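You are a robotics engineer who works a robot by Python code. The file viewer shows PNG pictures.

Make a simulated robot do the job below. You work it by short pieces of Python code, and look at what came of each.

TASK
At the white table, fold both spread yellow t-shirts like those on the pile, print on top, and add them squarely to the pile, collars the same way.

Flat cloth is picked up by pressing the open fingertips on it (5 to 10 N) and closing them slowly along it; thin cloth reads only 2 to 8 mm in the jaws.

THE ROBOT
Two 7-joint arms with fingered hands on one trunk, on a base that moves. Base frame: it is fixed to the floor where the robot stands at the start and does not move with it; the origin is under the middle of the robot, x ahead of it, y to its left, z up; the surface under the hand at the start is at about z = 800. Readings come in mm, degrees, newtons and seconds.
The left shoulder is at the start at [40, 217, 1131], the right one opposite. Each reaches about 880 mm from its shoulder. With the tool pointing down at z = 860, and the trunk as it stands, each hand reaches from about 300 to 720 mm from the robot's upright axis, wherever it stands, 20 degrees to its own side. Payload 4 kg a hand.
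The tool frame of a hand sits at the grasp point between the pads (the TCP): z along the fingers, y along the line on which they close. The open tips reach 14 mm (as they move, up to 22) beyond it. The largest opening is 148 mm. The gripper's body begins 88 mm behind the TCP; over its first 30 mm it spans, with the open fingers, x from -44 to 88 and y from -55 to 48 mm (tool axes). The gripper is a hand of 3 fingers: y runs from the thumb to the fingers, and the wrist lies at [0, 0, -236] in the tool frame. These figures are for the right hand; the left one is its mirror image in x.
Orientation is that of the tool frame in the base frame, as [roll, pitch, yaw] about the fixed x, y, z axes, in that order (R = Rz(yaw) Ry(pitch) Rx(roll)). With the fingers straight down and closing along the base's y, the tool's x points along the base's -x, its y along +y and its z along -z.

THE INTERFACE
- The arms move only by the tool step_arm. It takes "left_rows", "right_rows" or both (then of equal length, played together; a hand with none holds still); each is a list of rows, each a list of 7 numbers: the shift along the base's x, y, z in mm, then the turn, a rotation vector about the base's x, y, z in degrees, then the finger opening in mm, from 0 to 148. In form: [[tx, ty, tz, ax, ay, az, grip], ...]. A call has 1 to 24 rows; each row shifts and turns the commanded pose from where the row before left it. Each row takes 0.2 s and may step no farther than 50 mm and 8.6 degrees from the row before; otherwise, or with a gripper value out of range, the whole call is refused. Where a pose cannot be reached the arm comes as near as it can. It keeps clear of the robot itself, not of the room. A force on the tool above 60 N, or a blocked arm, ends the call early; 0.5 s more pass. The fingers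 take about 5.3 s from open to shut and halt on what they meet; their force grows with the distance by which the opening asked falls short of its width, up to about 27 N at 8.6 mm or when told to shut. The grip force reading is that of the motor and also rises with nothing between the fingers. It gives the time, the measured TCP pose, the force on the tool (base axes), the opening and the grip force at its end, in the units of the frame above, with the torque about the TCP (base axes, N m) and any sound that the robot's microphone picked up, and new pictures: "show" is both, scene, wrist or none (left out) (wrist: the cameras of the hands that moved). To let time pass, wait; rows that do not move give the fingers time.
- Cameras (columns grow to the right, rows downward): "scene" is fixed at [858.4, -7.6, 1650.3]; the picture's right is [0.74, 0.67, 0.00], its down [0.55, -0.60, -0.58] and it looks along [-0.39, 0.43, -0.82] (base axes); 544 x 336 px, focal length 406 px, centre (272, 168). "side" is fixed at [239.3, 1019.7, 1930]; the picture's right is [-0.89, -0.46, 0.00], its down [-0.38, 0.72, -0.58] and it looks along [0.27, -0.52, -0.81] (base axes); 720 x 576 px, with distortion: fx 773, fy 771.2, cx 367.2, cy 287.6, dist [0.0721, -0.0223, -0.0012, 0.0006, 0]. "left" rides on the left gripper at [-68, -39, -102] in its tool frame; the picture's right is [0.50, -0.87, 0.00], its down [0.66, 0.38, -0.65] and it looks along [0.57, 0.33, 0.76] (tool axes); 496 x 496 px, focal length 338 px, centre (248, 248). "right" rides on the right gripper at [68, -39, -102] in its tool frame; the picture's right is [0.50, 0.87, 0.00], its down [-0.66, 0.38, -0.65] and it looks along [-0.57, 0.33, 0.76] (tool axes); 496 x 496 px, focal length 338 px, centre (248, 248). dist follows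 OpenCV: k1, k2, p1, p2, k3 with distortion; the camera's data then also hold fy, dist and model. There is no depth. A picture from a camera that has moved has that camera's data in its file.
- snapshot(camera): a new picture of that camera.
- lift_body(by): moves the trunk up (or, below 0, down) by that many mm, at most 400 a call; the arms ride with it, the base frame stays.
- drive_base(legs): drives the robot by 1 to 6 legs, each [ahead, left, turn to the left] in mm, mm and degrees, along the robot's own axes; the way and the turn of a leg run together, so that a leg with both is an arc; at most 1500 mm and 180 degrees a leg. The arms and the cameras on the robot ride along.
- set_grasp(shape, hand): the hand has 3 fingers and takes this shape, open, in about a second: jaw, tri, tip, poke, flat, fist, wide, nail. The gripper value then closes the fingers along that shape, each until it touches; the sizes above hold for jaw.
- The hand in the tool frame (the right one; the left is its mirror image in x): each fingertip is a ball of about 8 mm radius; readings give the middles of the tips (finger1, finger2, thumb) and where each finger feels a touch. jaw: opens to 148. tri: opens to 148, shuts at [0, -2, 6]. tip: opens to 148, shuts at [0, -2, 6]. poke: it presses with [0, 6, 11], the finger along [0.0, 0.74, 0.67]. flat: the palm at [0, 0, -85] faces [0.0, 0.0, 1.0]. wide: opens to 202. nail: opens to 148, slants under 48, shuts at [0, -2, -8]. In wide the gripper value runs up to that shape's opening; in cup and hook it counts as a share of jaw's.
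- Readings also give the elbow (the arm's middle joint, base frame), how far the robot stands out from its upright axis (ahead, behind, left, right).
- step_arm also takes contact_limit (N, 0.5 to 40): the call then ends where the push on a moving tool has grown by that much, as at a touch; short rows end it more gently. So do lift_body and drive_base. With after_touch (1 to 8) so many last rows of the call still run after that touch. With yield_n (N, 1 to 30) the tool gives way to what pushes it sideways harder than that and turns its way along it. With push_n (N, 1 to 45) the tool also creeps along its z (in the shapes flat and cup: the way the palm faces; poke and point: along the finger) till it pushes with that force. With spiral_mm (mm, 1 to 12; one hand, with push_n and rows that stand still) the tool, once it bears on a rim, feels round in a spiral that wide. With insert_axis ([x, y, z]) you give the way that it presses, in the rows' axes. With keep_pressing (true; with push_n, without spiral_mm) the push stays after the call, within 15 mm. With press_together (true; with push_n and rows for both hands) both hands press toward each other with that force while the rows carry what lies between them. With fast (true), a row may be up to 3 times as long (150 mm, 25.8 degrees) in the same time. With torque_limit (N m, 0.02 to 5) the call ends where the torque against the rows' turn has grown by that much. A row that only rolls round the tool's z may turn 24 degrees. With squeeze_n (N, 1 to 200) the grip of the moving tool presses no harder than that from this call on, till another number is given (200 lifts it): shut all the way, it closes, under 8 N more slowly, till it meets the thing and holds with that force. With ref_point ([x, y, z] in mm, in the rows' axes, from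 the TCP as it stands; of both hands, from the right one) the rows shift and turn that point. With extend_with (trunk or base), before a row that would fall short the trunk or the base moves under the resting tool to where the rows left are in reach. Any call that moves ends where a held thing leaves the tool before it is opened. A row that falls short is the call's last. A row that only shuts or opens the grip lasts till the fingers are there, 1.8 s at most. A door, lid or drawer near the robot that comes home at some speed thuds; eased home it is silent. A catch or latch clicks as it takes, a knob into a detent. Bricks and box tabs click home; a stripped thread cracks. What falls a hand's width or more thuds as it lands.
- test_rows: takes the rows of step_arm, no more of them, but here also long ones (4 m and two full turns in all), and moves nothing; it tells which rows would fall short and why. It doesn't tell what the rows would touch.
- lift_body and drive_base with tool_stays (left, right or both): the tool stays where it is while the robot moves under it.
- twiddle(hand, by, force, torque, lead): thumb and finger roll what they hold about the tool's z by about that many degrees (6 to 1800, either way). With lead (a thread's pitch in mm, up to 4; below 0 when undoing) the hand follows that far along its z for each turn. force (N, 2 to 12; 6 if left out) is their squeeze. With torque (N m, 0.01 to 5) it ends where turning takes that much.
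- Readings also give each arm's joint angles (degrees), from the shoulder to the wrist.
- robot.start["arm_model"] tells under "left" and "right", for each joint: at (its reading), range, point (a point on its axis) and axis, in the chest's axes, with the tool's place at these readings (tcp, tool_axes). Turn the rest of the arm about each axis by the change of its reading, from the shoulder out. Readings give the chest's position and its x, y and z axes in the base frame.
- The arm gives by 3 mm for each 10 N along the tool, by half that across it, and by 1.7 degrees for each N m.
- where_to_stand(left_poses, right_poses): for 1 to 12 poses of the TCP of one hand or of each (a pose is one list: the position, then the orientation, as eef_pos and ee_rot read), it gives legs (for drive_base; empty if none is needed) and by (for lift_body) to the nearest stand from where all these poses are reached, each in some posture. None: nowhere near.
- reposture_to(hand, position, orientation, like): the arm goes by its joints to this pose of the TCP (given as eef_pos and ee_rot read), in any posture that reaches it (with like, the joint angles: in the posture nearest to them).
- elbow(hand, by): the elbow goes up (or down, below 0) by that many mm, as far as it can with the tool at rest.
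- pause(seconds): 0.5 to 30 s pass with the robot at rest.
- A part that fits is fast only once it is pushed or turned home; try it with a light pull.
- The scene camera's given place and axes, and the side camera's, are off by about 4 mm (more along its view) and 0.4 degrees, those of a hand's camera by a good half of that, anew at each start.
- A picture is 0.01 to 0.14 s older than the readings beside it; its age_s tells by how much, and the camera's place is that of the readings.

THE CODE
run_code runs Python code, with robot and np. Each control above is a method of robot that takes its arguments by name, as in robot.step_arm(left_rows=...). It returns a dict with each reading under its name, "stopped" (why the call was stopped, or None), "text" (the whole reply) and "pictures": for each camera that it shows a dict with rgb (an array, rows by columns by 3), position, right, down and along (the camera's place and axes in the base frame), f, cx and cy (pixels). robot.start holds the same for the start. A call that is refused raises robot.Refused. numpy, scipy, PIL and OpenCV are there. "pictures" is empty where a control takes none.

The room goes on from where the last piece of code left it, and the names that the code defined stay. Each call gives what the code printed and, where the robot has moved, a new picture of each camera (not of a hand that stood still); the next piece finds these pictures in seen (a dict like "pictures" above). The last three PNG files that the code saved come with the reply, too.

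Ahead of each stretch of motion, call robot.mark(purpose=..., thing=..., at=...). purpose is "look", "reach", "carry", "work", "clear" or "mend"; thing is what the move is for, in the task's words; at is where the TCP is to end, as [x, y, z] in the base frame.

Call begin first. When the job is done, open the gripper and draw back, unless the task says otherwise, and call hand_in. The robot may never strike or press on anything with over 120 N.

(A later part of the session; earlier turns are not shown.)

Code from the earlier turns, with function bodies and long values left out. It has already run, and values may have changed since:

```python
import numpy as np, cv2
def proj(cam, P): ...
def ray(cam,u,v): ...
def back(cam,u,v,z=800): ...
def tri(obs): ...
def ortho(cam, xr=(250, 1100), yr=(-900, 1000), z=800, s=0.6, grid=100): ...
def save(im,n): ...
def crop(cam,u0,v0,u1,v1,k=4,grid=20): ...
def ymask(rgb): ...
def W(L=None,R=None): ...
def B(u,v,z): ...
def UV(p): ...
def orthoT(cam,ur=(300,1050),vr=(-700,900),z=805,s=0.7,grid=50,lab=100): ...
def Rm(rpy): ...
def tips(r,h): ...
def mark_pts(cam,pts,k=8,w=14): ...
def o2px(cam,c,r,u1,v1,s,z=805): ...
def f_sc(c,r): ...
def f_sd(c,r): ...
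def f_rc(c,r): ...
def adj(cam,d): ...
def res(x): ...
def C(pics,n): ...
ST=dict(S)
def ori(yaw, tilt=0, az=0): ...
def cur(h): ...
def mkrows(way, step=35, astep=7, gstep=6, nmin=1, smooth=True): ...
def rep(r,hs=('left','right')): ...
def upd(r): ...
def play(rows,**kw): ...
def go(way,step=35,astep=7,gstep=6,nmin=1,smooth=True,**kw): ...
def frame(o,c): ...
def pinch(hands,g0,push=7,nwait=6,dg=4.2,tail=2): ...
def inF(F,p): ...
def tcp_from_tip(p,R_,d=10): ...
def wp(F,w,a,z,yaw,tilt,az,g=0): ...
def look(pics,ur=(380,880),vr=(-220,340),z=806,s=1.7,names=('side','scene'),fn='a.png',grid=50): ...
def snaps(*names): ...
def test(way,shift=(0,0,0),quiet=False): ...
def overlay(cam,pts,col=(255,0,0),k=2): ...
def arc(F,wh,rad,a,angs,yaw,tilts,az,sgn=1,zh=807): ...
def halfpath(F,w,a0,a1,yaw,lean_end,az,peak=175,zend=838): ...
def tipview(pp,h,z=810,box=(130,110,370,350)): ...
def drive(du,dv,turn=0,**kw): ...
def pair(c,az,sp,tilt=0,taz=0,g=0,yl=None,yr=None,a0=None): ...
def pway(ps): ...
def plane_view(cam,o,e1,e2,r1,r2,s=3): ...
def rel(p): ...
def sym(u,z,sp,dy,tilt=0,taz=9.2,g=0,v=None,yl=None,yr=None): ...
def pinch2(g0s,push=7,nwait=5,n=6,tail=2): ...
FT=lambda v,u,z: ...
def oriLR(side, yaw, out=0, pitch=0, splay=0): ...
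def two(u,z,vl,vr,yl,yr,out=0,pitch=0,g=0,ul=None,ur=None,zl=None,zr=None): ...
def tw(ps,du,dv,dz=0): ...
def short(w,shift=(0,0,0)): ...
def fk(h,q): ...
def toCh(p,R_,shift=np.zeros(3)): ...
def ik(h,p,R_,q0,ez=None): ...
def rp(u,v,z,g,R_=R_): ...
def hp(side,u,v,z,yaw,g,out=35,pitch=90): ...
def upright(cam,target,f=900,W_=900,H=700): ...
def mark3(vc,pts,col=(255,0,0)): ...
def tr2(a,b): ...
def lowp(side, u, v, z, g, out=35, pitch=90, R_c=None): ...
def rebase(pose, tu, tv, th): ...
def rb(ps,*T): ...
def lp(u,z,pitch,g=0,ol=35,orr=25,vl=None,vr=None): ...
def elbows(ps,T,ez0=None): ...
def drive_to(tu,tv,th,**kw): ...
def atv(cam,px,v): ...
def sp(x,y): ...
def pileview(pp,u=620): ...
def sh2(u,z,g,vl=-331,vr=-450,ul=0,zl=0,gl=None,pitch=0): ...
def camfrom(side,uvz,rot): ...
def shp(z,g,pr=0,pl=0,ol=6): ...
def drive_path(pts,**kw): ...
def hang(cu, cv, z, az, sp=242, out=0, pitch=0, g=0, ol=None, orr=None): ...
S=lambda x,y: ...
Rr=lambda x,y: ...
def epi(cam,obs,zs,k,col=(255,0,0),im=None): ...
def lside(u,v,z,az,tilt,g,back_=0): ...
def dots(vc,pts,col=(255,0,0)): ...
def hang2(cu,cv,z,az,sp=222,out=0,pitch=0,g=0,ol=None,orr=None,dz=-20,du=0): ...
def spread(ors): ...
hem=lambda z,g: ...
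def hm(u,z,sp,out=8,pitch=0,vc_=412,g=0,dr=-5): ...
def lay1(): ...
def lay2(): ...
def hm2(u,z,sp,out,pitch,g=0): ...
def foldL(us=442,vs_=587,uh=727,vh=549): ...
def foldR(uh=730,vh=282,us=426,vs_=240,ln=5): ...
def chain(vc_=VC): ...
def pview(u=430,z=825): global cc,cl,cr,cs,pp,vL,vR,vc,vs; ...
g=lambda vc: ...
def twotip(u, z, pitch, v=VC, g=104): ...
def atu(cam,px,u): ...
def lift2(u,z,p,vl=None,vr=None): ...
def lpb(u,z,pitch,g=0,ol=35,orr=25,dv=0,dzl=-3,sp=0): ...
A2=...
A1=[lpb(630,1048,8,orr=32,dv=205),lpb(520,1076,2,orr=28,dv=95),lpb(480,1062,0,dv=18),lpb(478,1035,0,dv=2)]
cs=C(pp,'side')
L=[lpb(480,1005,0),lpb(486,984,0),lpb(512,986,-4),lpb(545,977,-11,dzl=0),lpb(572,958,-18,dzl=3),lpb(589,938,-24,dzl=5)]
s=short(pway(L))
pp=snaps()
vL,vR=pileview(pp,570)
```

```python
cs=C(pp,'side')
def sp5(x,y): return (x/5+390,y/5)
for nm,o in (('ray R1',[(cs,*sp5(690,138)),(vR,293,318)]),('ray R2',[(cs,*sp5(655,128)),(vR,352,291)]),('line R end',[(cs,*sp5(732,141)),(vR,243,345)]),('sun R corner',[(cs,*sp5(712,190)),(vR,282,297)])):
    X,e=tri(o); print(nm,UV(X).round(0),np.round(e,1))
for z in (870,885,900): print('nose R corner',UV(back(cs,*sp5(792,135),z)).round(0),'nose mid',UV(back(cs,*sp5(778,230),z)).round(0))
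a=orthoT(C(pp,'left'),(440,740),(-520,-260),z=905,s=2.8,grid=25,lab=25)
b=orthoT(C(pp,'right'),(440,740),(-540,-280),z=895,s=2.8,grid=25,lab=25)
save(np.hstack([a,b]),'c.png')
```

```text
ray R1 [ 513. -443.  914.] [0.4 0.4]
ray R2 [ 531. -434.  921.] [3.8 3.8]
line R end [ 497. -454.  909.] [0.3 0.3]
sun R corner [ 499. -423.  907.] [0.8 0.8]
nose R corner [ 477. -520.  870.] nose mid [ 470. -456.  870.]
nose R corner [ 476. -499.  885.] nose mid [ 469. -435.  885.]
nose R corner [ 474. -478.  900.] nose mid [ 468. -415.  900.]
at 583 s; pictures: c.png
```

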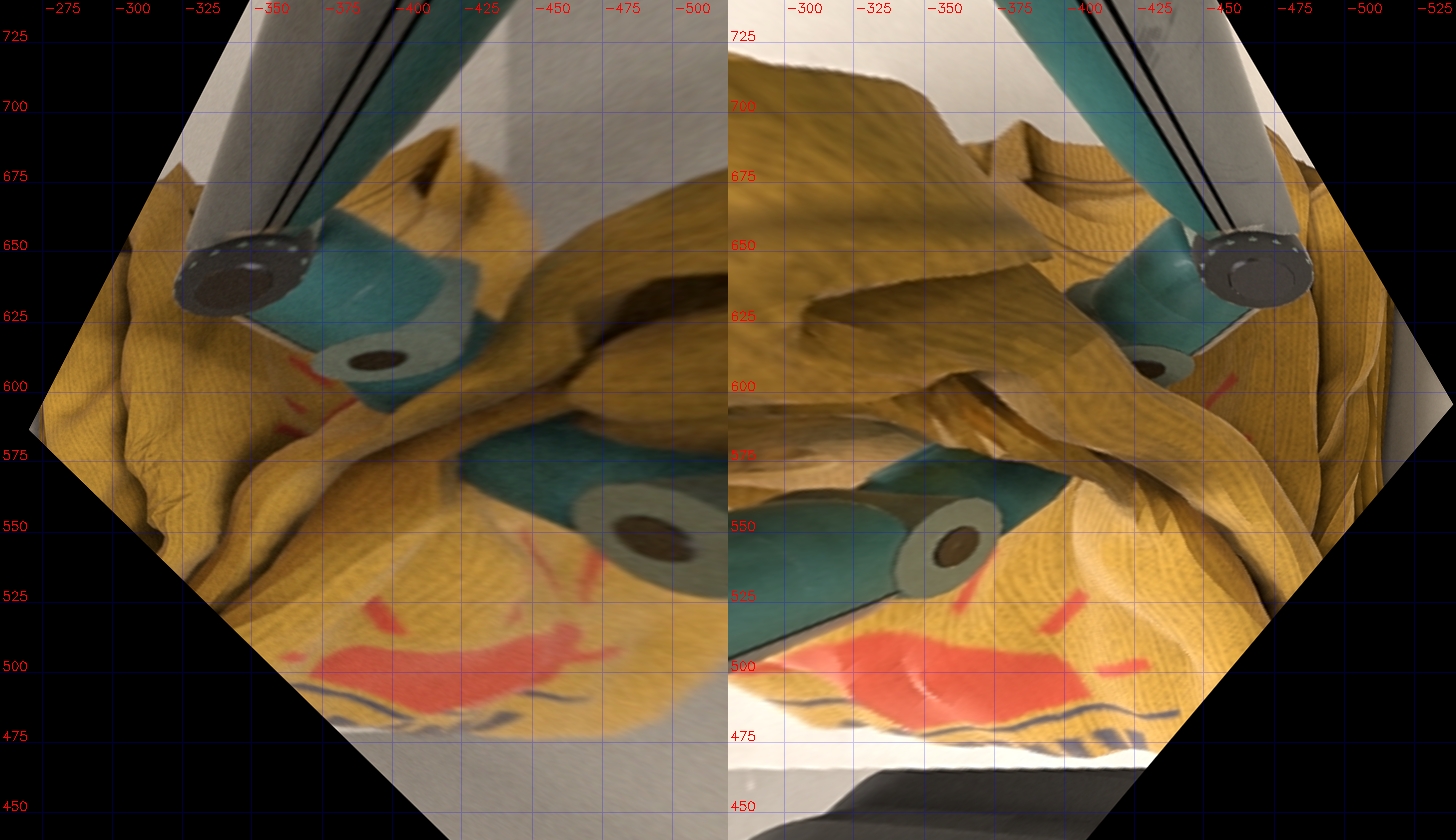

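```python
robot.mark(purpose='clear',thing='yellow t-shirt (folded) on the pile',at=[float(x) for x in B(700,-400,935)])
L=[lpb(593,930,-23,dzl=9),lpb(595,930,-21,42,dzl=9)]
L2=[lpb(632,927,-9,42,30,22,dzl=8),lpb(700,923,7,42,24,18,dzl=6),lpb(712,945,10,38,20,16,dzl=4),lpb(680,985,6,32,14,14,dzl=2)]
s=short(pway(L+L2)); print(s); assert 'short' not in s
r=go(pway(L),step=8,gstep=6,smooth=False)
pp=snaps(); vL,vR=pileview(pp,590)
```

```text
every row is in reach
t 586.1 stopped None base [136.5, -134.7, 4.5]
  left uvz [ 596.9 -346.3  946.5] rot [140.3, 2.5, -15.2] F [0.1, 0.3, 0.6] w 41.1 gf 0.1 elb [522.0, 122.0, 1162.0] q [87.8, 6.1, -95.7, 70.5, 142.5, -69.6, -36.3]
  right uvz [ 598.  -455.6  937.4] rot [148.3, -7.0, -144.0] F [-0.4, 0.3, 0.8] w 40.1 gf 0.2 elb [492.0, -540.0, 1102.0] q [72.2, 40.4, -61.6, 68.6, 156.7, -139.7, -34.7]
at 586 s; pictures: scene, right, left, side, a.png, b.png
```

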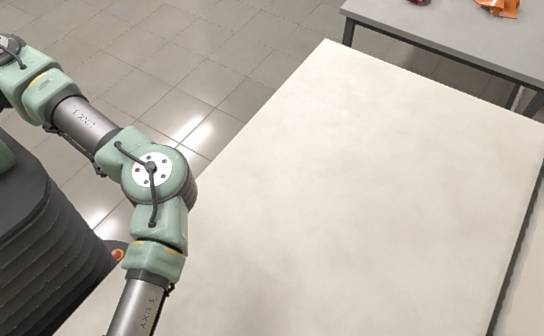

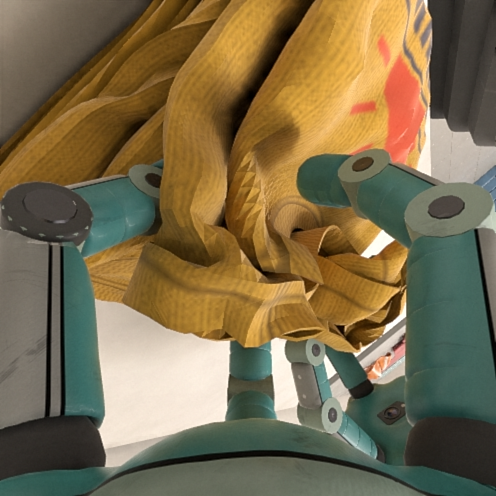

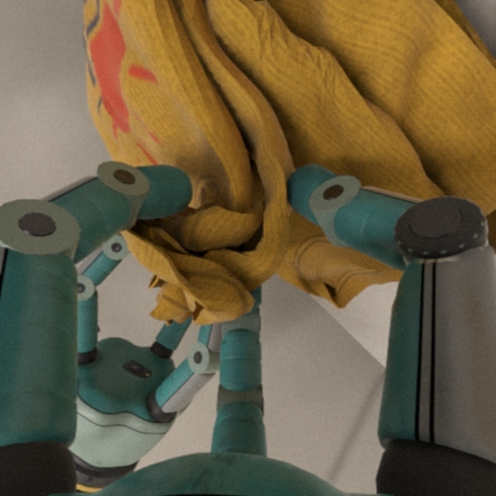

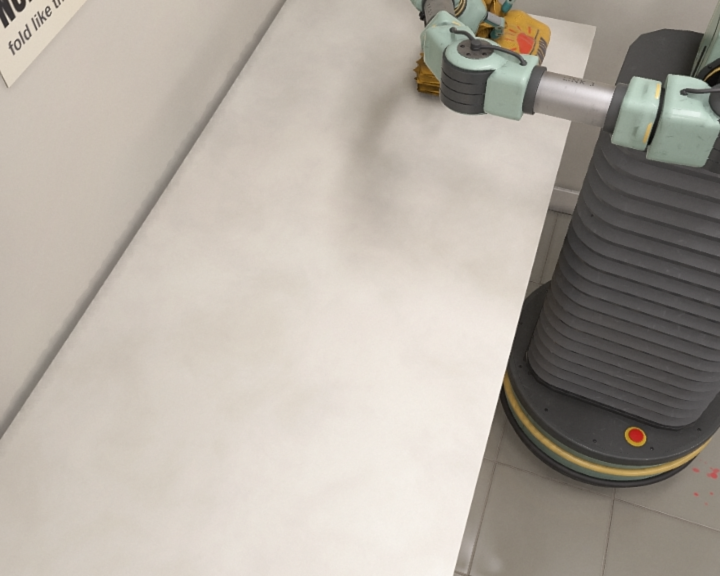

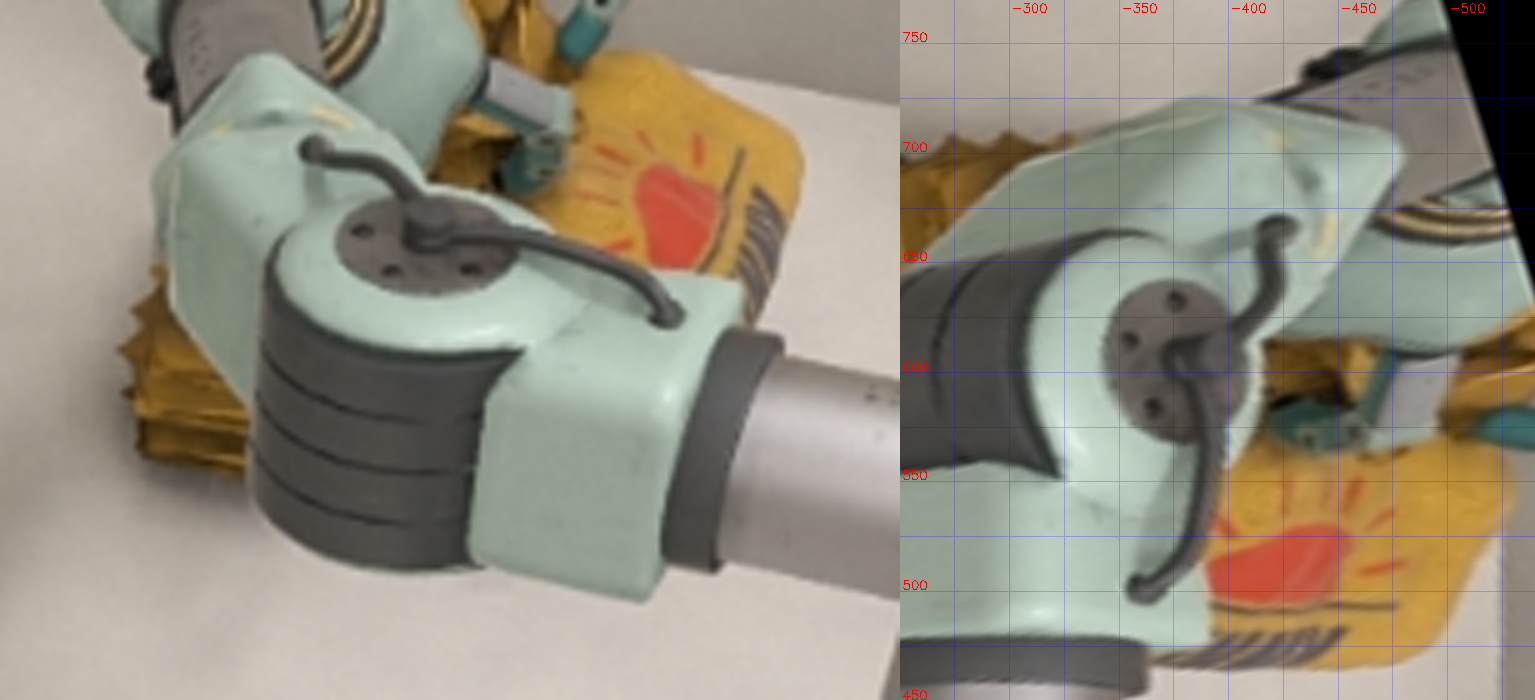

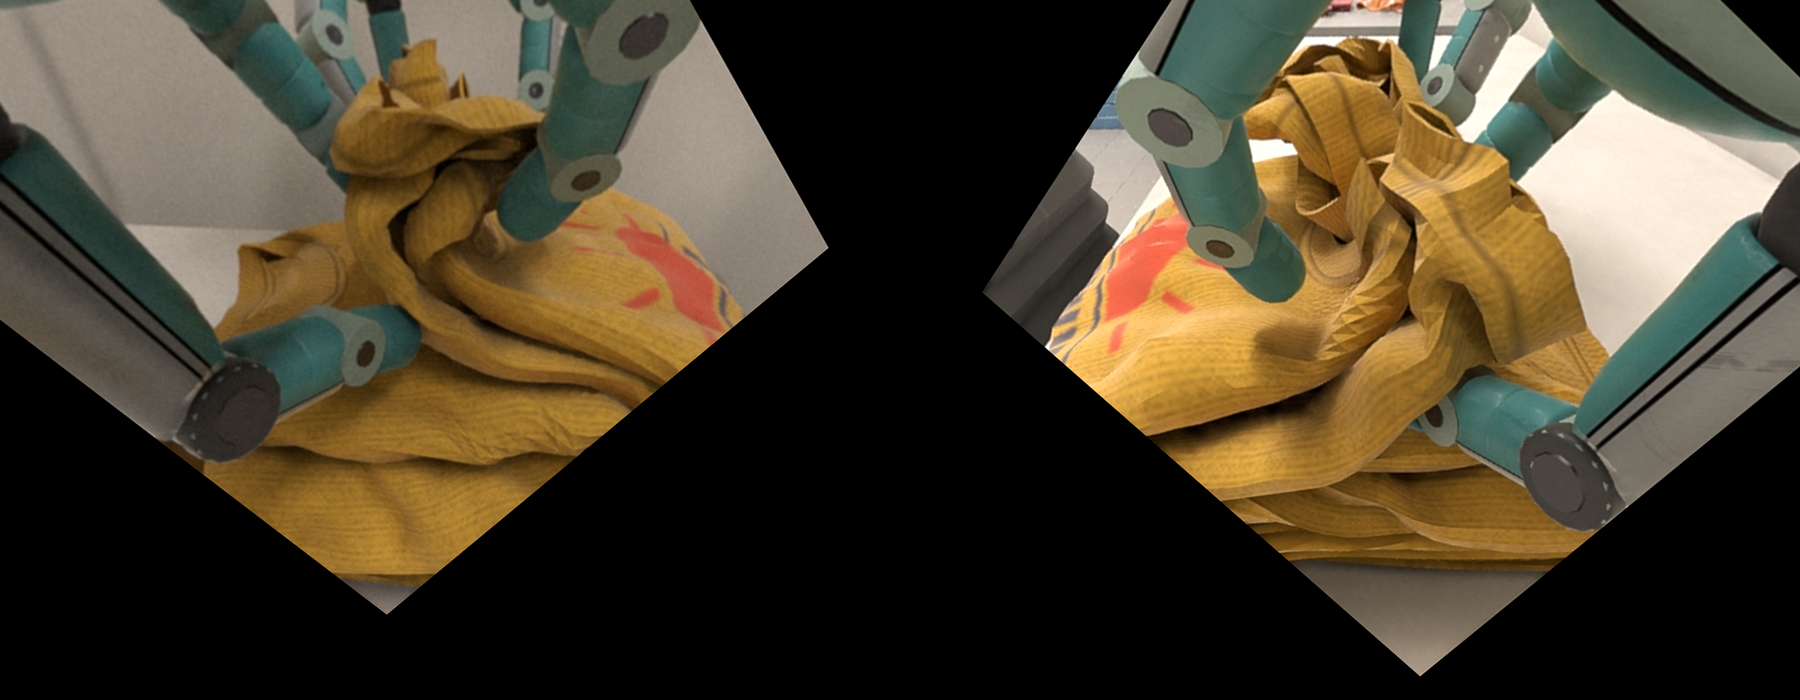

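```python
r=go(pway(L2[:2]),step=14,astep=4)
pp=snaps(); vL,vR=pileview(pp,640)
```

```text
t 589.5 stopped None base [136.5, -134.7, 4.5]
  left uvz [ 699.6 -348.9  937.8] rot [162.3, -17.8, -20.0] F [-0.1, 0.7, -0.5] w 41.1 gf 0.2 elb [524.0, 73.0, 1192.0] q [92.7, -1.6, -101.3, 60.3, 120.9, -66.6, -39.7]
  right uvz [ 699.1 -454.3  932.4] rot [167.6, 15.0, -141.5] F [-0.3, 0.5, 0.2] w 40.1 gf 0.1 elb [497.0, -514.0, 1070.0] q [65.2, 34.6, -43.4, 73.2, 116.5, -122.7, -55.4]
at 590 s; pictures: scene, right, left, side, a.png, b.png
```

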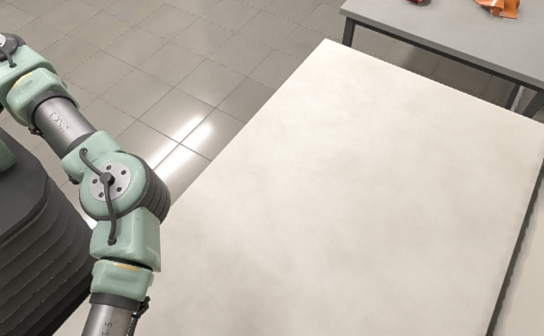

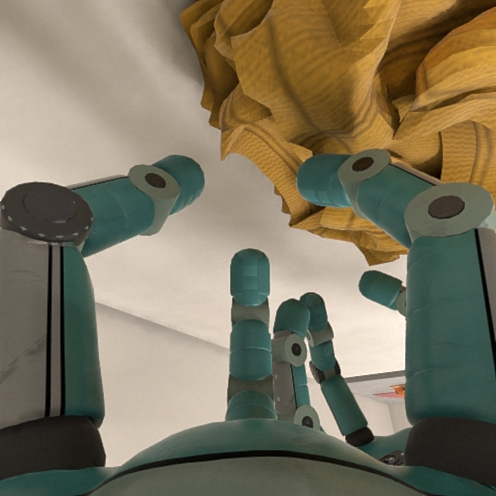

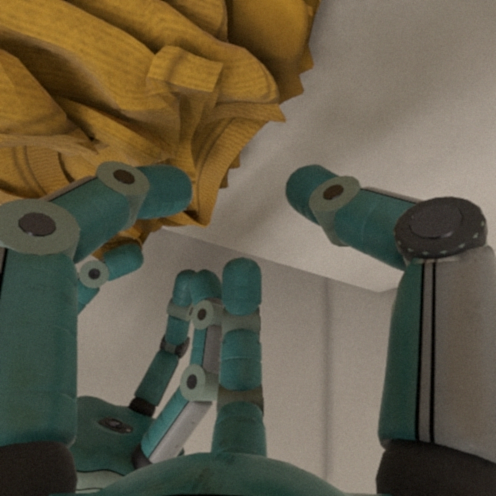

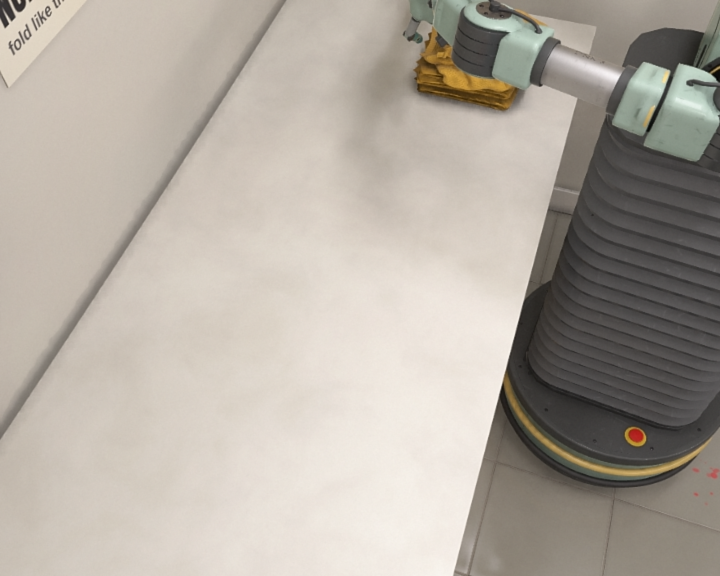

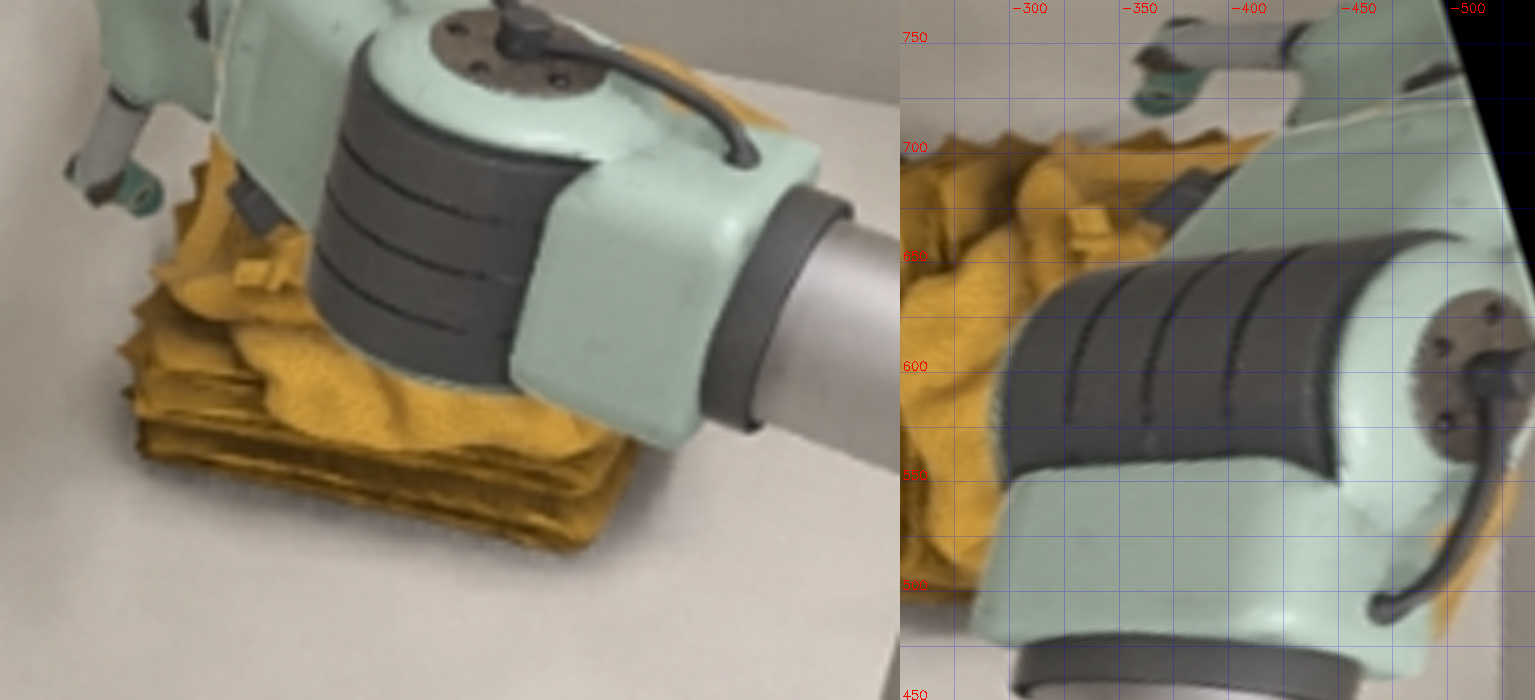

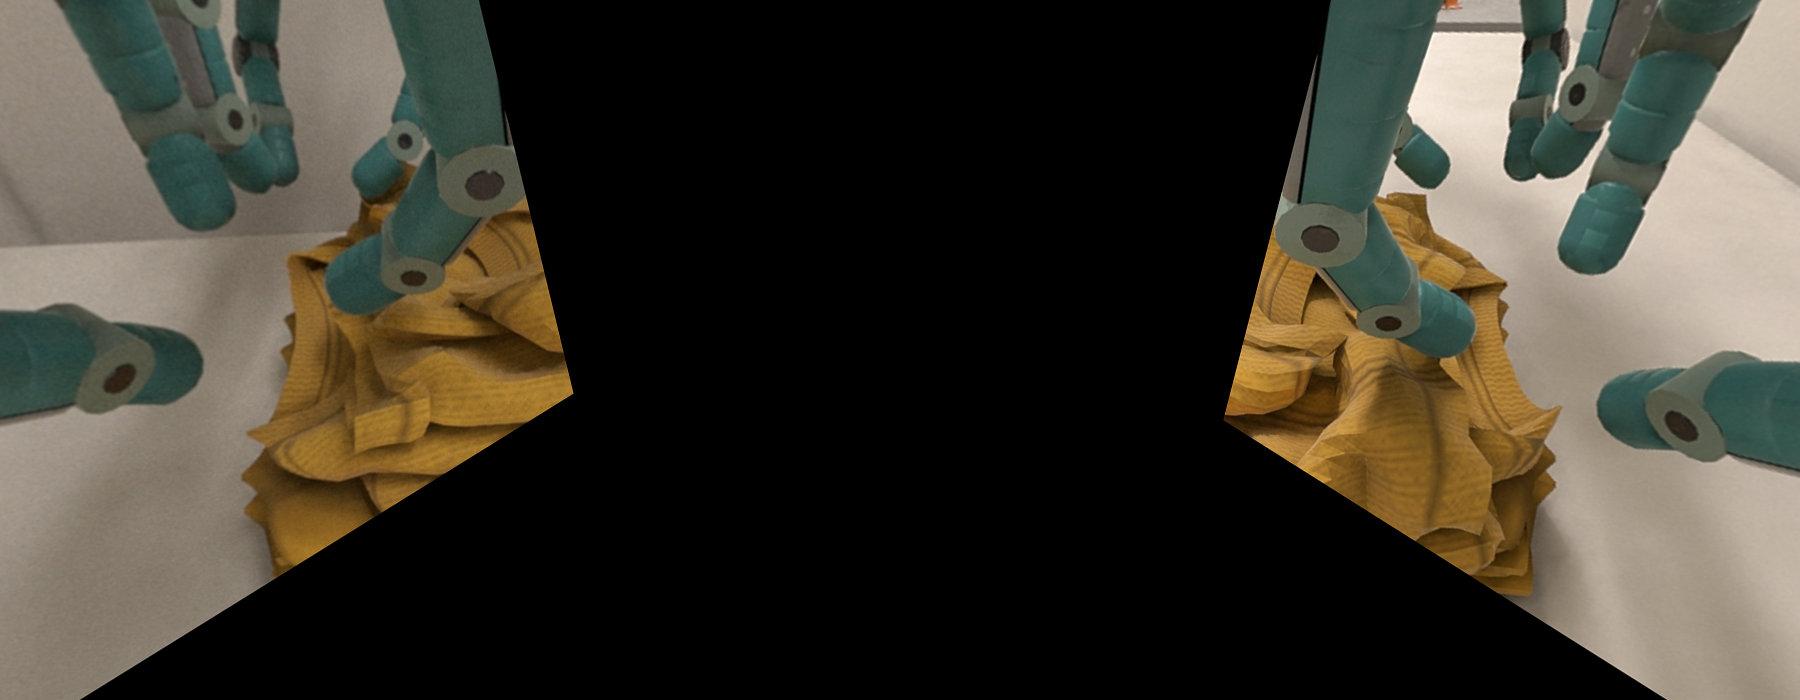

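```python
robot.mark(purpose='reach',thing='yellow t-shirt (shoulders of the top half)',at=[float(x) for x in B(600,-400,935)])
L=[lpb(698,955,7,38,20,16,dzl=4),(hp('left',655,-349,982,159,32,16,3),hp('right',655,-452,980,52,32,10,3)),sh2(603,978,28,-346,-452)]
s=short(pway(L)); print(s); assert 'short' not in s
r=go(pway(L),step=20,astep=5)
pp=snaps(); cl,cr=C(pp,'left'),C(pp,'right')
a=orthoT(cl,(470,730),(-520,-270),z=918,s=3.4,grid=25,lab=25)
b=orthoT(cr,(470,730),(-530,-280),z=914,s=3.4,grid=25,lab=25)
save(np.hstack([a,b]),'c.png')
save(np.hstack([cv2.resize(g({'rgb':pp[h]['rgb']})[0:330,40:460],None,fx=2.3,fy=2.3,interpolation=cv2.INTER_CUBIC) for h in ('left','right')]),'b.png')
```

```text
every row is in reach
t 591.9 stopped None base [136.5, -134.7, 4.5]
  left uvz [ 598.9 -342.8  987.5] rot [167.1, -7.6, -20.1] F [0.3, 0.7, 0.2] w 27.5 gf 0.0 elb [513.0, 68.0, 1267.0] q [105.1, -2.4, -105.7, 77.1, 131.9, -74.4, -20.0]
  right uvz [ 603.  -453.   988.4] rot [177.8, 4.5, -111.2] F [0.6, 0.8, 0.0] w 27.9 gf 0.0 elb [484.0, -559.0, 1126.0] q [75.7, 43.8, -58.5, 97.1, 138.3, -139.1, -51.3]
at 592 s; pictures: scene, right, left, side, c.png, b.png
```

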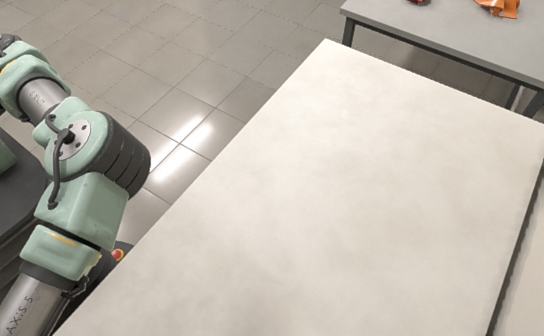

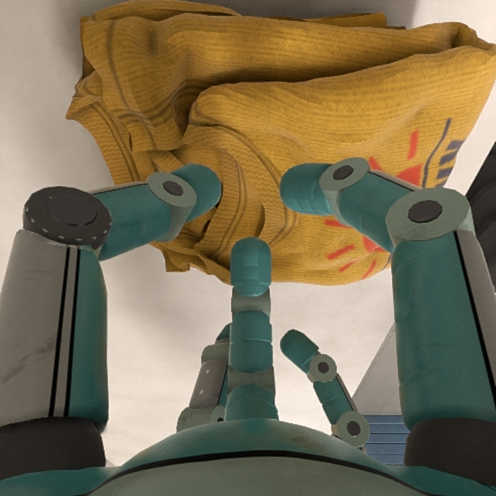

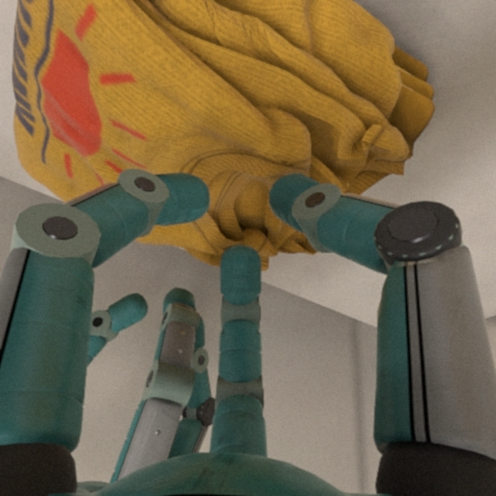

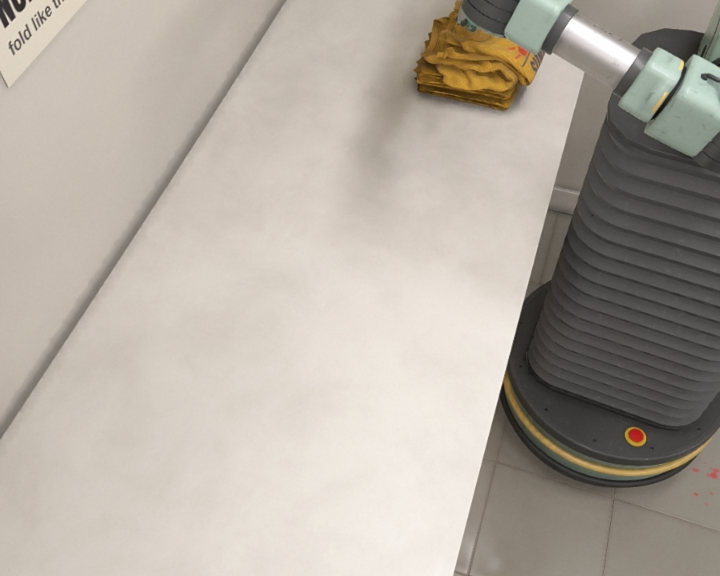

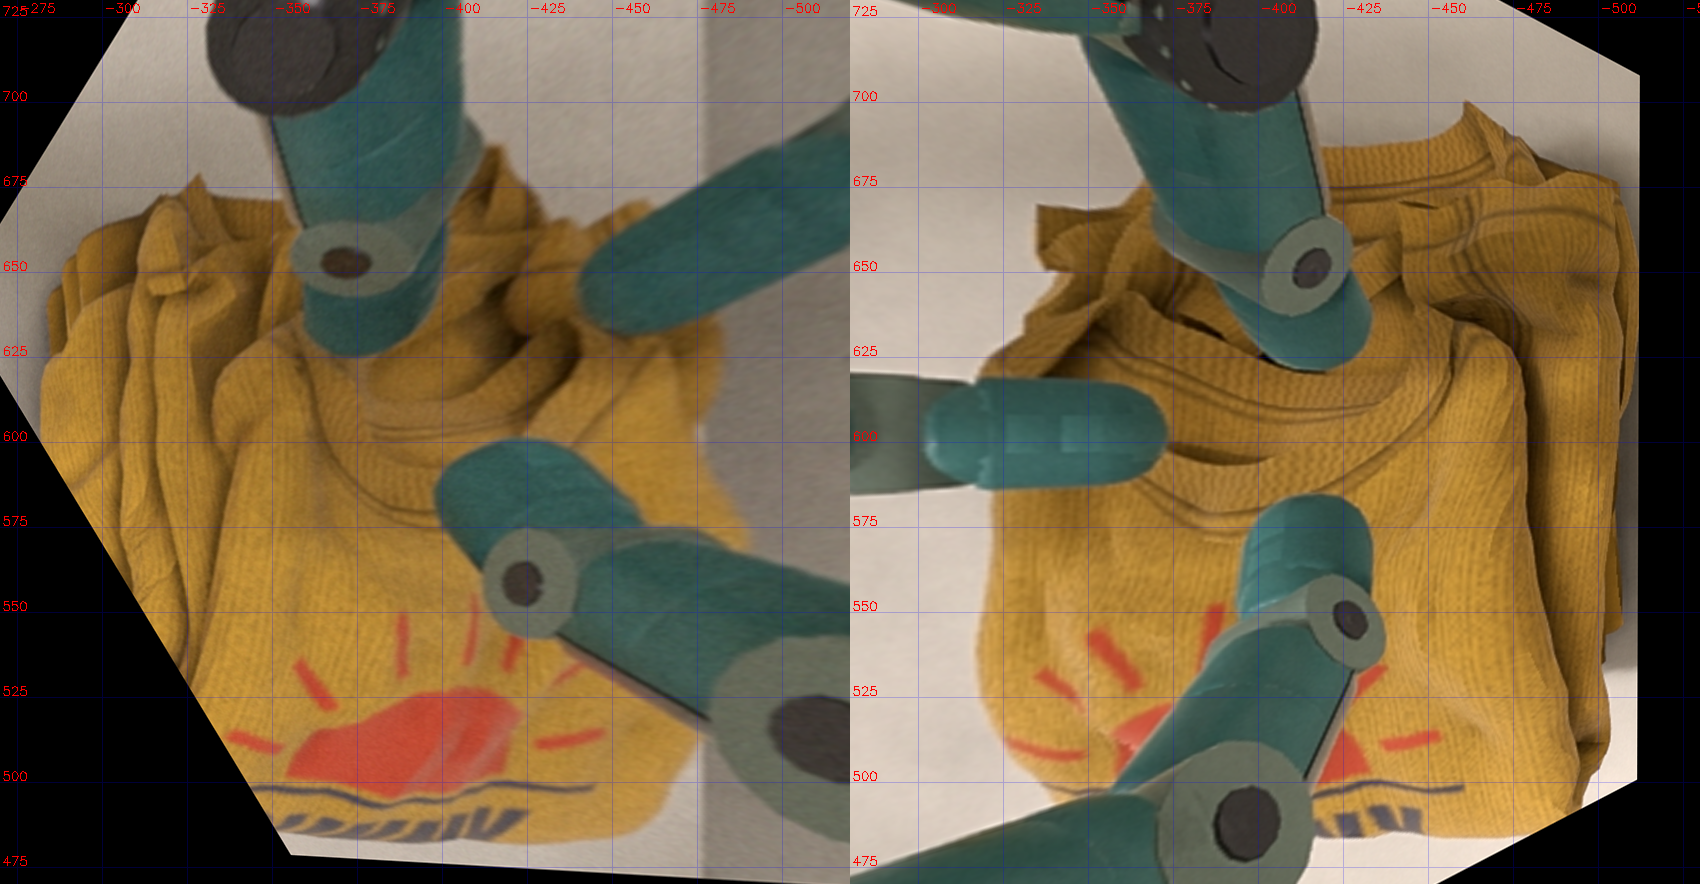

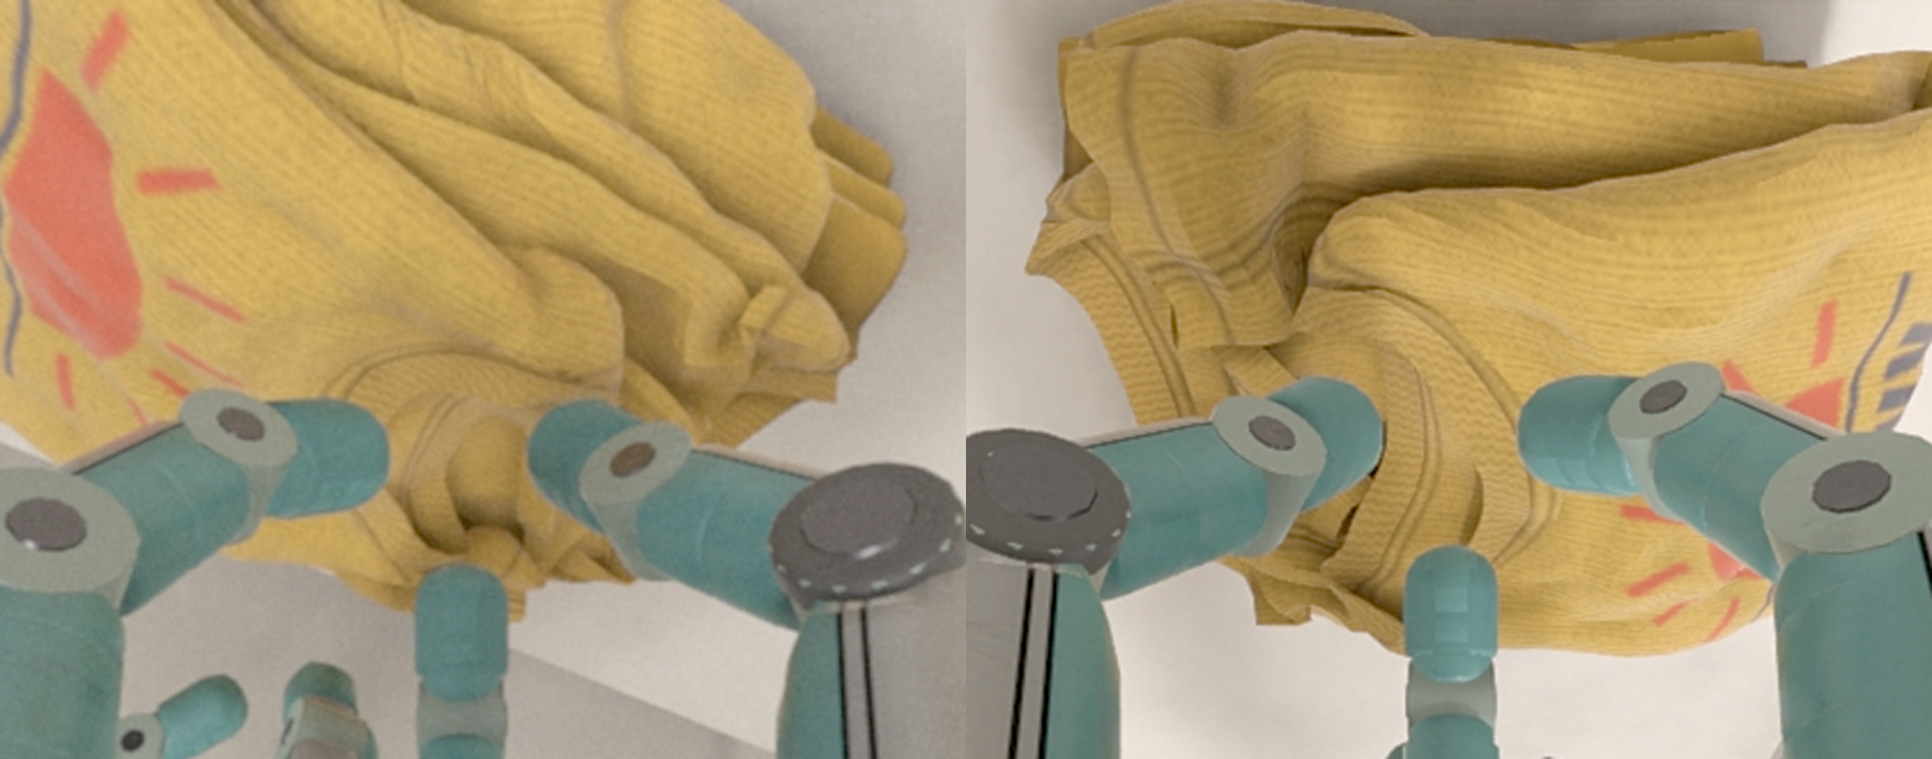

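```python
def rl(x,y): return (x/2.3+40,y/2.3)
def rr(x,y): return ((x-966)/2.3+40,y/2.3)
print(UV(cl['position']).round(0),UV(cr['position']).round(0))
for nm,o in (('HPS L',[(cl,*rl(620,387)),(cr,*rr(1368,590))]),('ray L1 out',[(cl,*rl(120,22)),(cr,*rr(1706,640))]),('ray L2 out',[(cl,*rl(215,180)),(cr,*rr(1630,620))]),('ray L3 out',[(cl,*rl(243,317)),(cr,*rr(1632,592))]),('ray R1 out',[(cl,*rl(67,403)),(cr,*rr(1830,303))]),('line R end',[(cl,*rl(10,375)),(cr,*rr(1908,272))])):
    X,e=tri(o); print(nm,UV(X).round(0),np.round(e,1))
pp_hi=pp
cs=C(pp,'side')
save(cv2.resize(pp['side']['rgb'][0:130,400:560],None,fx=7,fy=7,interpolation=cv2.INTER_CUBIC),'a.png')
for h in ('left','right'): print(h,[UV(t).round(0) for t in tips(ST,h)])
for z in (905,915,925): print(z,'L sh',[UV(back(cl,*rl(*p),z)).round(0) for p in ((620,385),(612,290),(560,250),(500,255))],'R sh',[UV(back(cr,*rr(*p),z)).round(0) for p in ((1305,285),(1312,245),(1350,200),(1500,187))])
```

```text
[ 560. -251. 1069.] [ 603. -542. 1087.]
HPS L [ 632. -354.  917.] [2.9 2.9]
ray L1 out [ 516. -336.  921.] [1. 1.]
ray L2 out [ 541. -351.  926.] [4.3 4.3]
ray L3 out [ 550. -374.  934.] [0.2 0.2]
ray R1 out [ 512. -452.  913.] [0.4 0.4]
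line R end [ 494. -458.  908.] [0.1 0.1]
left [array([ 576., -344.,  982.]), array([ 610., -362.,  987.]), array([ 609., -325.,  977.])]
right [array([ 583., -463.,  982.]), array([ 604., -431.,  985.]), array([ 622., -464.,  982.])]
905 L sh [array([ 641., -362.,  905.]), array([ 622., -341.,  905.]), array([ 606., -339.,  905.]), array([ 596., -347.,  905.])] R sh [array([ 638., -454.,  905.]), array([ 635., -463.,  905.]), array([ 625., -474.,  905.]), array([ 592., -476.,  905.])]
915 L sh [array([ 636., -355.,  915.]), array([ 618., -335.,  915.]), array([ 604., -333.,  915.]), array([ 593., -341.,  915.])] R sh [array([ 636., -458.,  915.]), array([ 634., -468.,  915.]), array([ 624., -477.,  915.]), array([ 592., -480.,  915.])]
925 L sh [array([ 631., -348.,  925.]), array([ 615., -330.,  925.]), array([ 601., -328.,  925.]), array([ 591., -336.,  925.])] R sh [array([ 634., -463.,  925.]), array([ 632., -472.,  925.]), array([ 623., -481.,  925.]), array([ 593., -483.,  925.])]
at 592 s; pictures: a.png
```

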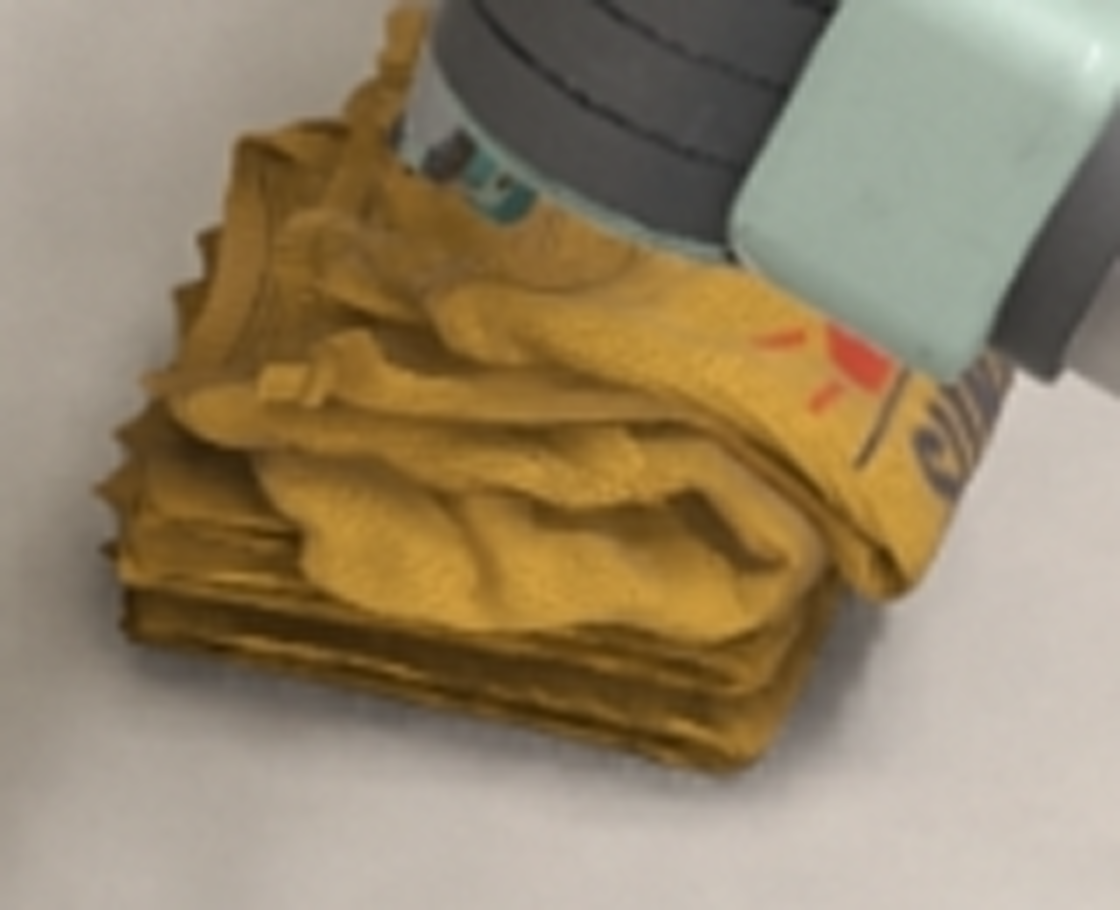

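```python
def shB(ul,vl,zl,ur,vr,zr,g,gl=None,pitch=0):
    return (hp('left',ul,vl,zl,159,g if gl is None else gl,15,pitch),hp('right',ur,vr,zr,69,g,5,pitch))
L=[shB(604,-351,924,610,-457,918,25,26)]
s=short(pway(L+[shB(604,-351,895,610,-457,890,25),shB(630,-346,950,636,-459,945,0),shB(690,-340,925,692,-463,918,0)])); print(s); assert 'short' not in s
robot.mark(purpose='reach',thing='yellow t-shirt (shoulders of the top half)',at=[float(x) for x in B(607,-404,915)])
r=go(pway(L),step=14,astep=7)
pp=snaps('left','right')
save(np.hstack([cv2.resize(g({'rgb':pp[h]['rgb']})[20:340,90:410],None,fx=2.8,fy=2.8,interpolation=cv2.INTER_CUBIC) for h in ('left','right')]),'b.png')
for h in ('left','right'): print(h,[UV(t).round(0) for t in tips(ST,h)])
```

```text
every row is in reach
t 593.5 stopped None base [136.5, -134.7, 4.5]
  left uvz [ 603.5 -348.6  934.1] rot [167.1, -7.6, -20.2] F [-0.6, 0.2, -0.2] w 26.2 gf 0.1 elb [520.0, 60.0, 1228.0] q [99.1, -3.7, -107.3, 74.9, 125.9, -71.1, -21.2]
  right uvz [ 608.8 -457.1  927.9] rot [177.5, 4.6, -111.1] F [0.3, -0.1, 0.3] w 26.0 gf 0.1 elb [476.0, -554.0, 1079.0] q [65.8, 42.4, -53.7, 95.6, 127.7, -135.5, -58.2]
left [array([ 583., -350.,  929.]), array([ 615., -368.,  933.]), array([ 614., -332.,  923.])]
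right [array([ 591., -467.,  920.]), array([ 609., -436.,  924.]), array([ 626., -467.,  921.])]
at 594 s; pictures: scene, right, left, side, b.png
```

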